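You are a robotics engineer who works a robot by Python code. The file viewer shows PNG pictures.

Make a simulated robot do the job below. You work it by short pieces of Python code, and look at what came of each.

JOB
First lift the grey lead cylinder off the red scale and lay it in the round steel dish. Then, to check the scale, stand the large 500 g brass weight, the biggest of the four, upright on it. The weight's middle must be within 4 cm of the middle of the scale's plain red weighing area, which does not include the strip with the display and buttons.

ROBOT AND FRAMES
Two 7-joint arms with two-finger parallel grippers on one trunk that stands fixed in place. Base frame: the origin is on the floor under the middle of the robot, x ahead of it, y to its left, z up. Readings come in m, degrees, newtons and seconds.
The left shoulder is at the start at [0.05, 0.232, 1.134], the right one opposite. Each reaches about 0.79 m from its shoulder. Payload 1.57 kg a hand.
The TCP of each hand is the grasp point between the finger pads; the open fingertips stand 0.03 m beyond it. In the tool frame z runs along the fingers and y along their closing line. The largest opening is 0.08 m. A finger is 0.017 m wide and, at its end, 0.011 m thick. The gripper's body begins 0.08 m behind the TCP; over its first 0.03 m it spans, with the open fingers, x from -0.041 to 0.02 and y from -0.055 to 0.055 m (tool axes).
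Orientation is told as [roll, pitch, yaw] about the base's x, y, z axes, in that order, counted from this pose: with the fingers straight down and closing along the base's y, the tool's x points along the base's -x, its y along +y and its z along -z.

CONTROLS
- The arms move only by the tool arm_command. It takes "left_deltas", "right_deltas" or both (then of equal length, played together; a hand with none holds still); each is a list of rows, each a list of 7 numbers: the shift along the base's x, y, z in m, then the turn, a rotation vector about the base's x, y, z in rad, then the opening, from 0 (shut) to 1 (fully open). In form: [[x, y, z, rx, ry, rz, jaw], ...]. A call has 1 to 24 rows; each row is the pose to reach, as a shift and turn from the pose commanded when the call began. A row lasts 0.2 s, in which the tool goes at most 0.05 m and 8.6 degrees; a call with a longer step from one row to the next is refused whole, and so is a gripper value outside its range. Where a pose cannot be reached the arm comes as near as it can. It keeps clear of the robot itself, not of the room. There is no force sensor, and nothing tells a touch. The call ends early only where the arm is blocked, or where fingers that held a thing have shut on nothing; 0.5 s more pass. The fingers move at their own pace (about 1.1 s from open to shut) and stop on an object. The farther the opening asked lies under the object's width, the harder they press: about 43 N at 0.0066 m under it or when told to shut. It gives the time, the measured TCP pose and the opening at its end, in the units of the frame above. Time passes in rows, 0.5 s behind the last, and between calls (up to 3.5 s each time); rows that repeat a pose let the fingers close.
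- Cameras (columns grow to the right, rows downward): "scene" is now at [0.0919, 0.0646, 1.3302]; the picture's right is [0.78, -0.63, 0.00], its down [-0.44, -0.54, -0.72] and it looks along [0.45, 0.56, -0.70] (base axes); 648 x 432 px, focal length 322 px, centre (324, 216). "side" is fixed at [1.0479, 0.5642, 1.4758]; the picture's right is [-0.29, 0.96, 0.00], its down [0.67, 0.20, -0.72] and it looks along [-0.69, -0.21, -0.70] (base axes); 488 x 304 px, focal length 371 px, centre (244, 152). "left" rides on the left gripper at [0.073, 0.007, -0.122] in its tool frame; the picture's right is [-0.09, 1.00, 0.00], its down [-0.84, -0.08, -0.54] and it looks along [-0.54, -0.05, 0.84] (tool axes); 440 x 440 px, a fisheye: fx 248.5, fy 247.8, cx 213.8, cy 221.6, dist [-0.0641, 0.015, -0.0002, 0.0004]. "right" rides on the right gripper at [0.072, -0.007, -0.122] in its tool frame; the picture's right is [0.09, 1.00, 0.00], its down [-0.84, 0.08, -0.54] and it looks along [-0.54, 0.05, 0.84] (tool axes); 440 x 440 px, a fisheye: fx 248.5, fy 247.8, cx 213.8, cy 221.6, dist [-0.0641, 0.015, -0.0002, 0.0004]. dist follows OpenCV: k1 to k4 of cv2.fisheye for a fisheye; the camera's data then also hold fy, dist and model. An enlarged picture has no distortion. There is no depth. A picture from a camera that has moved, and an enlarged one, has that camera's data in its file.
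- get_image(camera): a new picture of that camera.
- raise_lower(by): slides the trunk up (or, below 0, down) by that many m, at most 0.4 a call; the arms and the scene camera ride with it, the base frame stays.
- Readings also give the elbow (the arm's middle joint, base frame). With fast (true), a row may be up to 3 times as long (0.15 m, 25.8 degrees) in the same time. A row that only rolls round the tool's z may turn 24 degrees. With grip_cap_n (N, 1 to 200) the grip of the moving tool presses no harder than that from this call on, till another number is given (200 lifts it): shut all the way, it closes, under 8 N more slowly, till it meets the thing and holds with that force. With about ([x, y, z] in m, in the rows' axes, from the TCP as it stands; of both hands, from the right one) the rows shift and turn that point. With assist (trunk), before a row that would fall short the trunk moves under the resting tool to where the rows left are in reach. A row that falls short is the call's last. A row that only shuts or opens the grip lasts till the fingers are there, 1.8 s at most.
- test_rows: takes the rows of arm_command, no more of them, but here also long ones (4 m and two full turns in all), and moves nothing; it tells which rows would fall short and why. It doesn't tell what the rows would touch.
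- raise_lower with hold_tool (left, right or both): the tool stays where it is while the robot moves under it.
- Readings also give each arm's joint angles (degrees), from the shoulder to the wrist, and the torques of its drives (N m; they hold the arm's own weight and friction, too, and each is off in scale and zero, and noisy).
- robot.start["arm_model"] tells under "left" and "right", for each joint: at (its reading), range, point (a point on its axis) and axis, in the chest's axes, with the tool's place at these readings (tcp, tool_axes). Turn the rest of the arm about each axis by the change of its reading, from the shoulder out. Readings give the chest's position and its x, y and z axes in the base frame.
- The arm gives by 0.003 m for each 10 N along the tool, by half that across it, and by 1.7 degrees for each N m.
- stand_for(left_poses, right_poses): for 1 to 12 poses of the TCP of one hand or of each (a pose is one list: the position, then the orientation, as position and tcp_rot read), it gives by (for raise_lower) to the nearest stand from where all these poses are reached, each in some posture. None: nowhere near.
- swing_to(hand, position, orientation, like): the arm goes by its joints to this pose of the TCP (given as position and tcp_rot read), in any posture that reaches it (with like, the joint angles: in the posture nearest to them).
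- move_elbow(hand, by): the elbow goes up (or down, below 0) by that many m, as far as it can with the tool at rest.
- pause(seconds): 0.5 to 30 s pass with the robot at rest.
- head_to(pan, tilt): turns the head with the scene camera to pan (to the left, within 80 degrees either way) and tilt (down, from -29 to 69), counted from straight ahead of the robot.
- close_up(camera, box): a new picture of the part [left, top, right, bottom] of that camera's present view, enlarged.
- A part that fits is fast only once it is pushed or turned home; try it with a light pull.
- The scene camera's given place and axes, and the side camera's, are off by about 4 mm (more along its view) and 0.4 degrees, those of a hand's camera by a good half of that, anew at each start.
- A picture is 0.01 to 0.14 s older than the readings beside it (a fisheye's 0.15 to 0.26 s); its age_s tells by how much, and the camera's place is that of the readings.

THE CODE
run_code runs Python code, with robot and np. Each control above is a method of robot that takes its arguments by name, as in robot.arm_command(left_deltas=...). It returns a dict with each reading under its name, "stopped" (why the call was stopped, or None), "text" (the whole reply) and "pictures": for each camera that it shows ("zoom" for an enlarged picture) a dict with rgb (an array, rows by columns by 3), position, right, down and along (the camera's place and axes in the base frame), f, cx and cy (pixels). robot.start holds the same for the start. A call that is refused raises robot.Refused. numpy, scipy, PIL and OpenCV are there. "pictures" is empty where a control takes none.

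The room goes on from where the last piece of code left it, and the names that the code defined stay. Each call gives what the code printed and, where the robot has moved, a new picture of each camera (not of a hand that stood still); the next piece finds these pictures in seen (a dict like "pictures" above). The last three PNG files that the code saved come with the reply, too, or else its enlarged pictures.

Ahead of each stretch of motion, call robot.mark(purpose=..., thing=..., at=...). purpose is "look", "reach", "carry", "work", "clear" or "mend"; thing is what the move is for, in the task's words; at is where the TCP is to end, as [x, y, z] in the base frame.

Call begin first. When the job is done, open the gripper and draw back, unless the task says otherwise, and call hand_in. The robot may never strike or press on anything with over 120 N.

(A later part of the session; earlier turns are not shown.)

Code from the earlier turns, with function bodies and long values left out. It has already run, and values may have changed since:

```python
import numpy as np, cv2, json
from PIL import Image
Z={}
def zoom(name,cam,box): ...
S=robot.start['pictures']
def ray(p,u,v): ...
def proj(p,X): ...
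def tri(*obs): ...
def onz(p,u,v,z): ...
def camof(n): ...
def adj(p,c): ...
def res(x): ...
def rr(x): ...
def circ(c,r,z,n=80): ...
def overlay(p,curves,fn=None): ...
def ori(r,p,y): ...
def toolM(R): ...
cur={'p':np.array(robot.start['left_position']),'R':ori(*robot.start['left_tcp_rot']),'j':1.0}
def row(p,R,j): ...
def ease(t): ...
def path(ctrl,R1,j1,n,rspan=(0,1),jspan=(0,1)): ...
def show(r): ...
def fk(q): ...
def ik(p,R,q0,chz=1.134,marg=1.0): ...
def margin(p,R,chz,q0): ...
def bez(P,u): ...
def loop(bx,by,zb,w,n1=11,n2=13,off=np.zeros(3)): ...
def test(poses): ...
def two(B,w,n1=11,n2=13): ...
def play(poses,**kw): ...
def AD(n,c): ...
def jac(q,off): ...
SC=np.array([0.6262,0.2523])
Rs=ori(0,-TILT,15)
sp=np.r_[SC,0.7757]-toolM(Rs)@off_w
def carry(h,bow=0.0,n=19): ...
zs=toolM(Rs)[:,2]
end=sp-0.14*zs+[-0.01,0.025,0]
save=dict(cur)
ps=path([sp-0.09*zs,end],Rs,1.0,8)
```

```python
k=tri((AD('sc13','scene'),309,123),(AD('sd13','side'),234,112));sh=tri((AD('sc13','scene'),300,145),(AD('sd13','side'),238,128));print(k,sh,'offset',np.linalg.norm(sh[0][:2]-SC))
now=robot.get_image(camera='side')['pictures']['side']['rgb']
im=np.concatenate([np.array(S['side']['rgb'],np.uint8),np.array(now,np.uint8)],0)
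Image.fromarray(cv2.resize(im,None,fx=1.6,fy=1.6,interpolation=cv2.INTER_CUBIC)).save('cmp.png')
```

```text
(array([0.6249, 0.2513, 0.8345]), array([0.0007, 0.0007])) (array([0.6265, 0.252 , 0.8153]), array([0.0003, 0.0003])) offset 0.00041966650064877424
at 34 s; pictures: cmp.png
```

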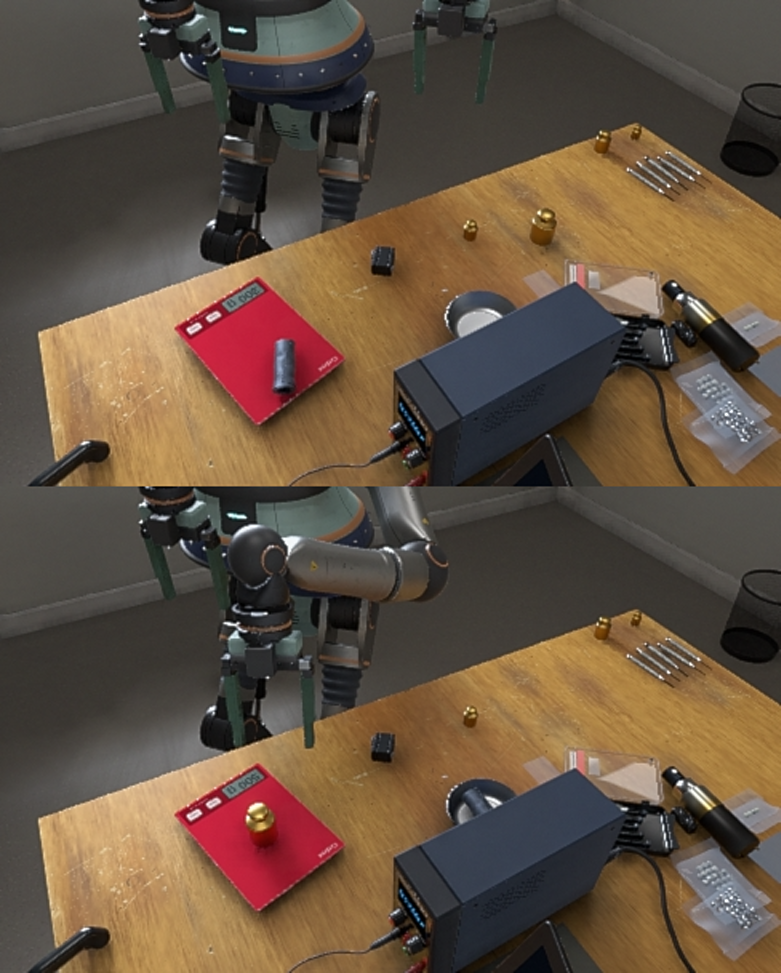

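Request:
hand_in()

```text
Handed in.
```

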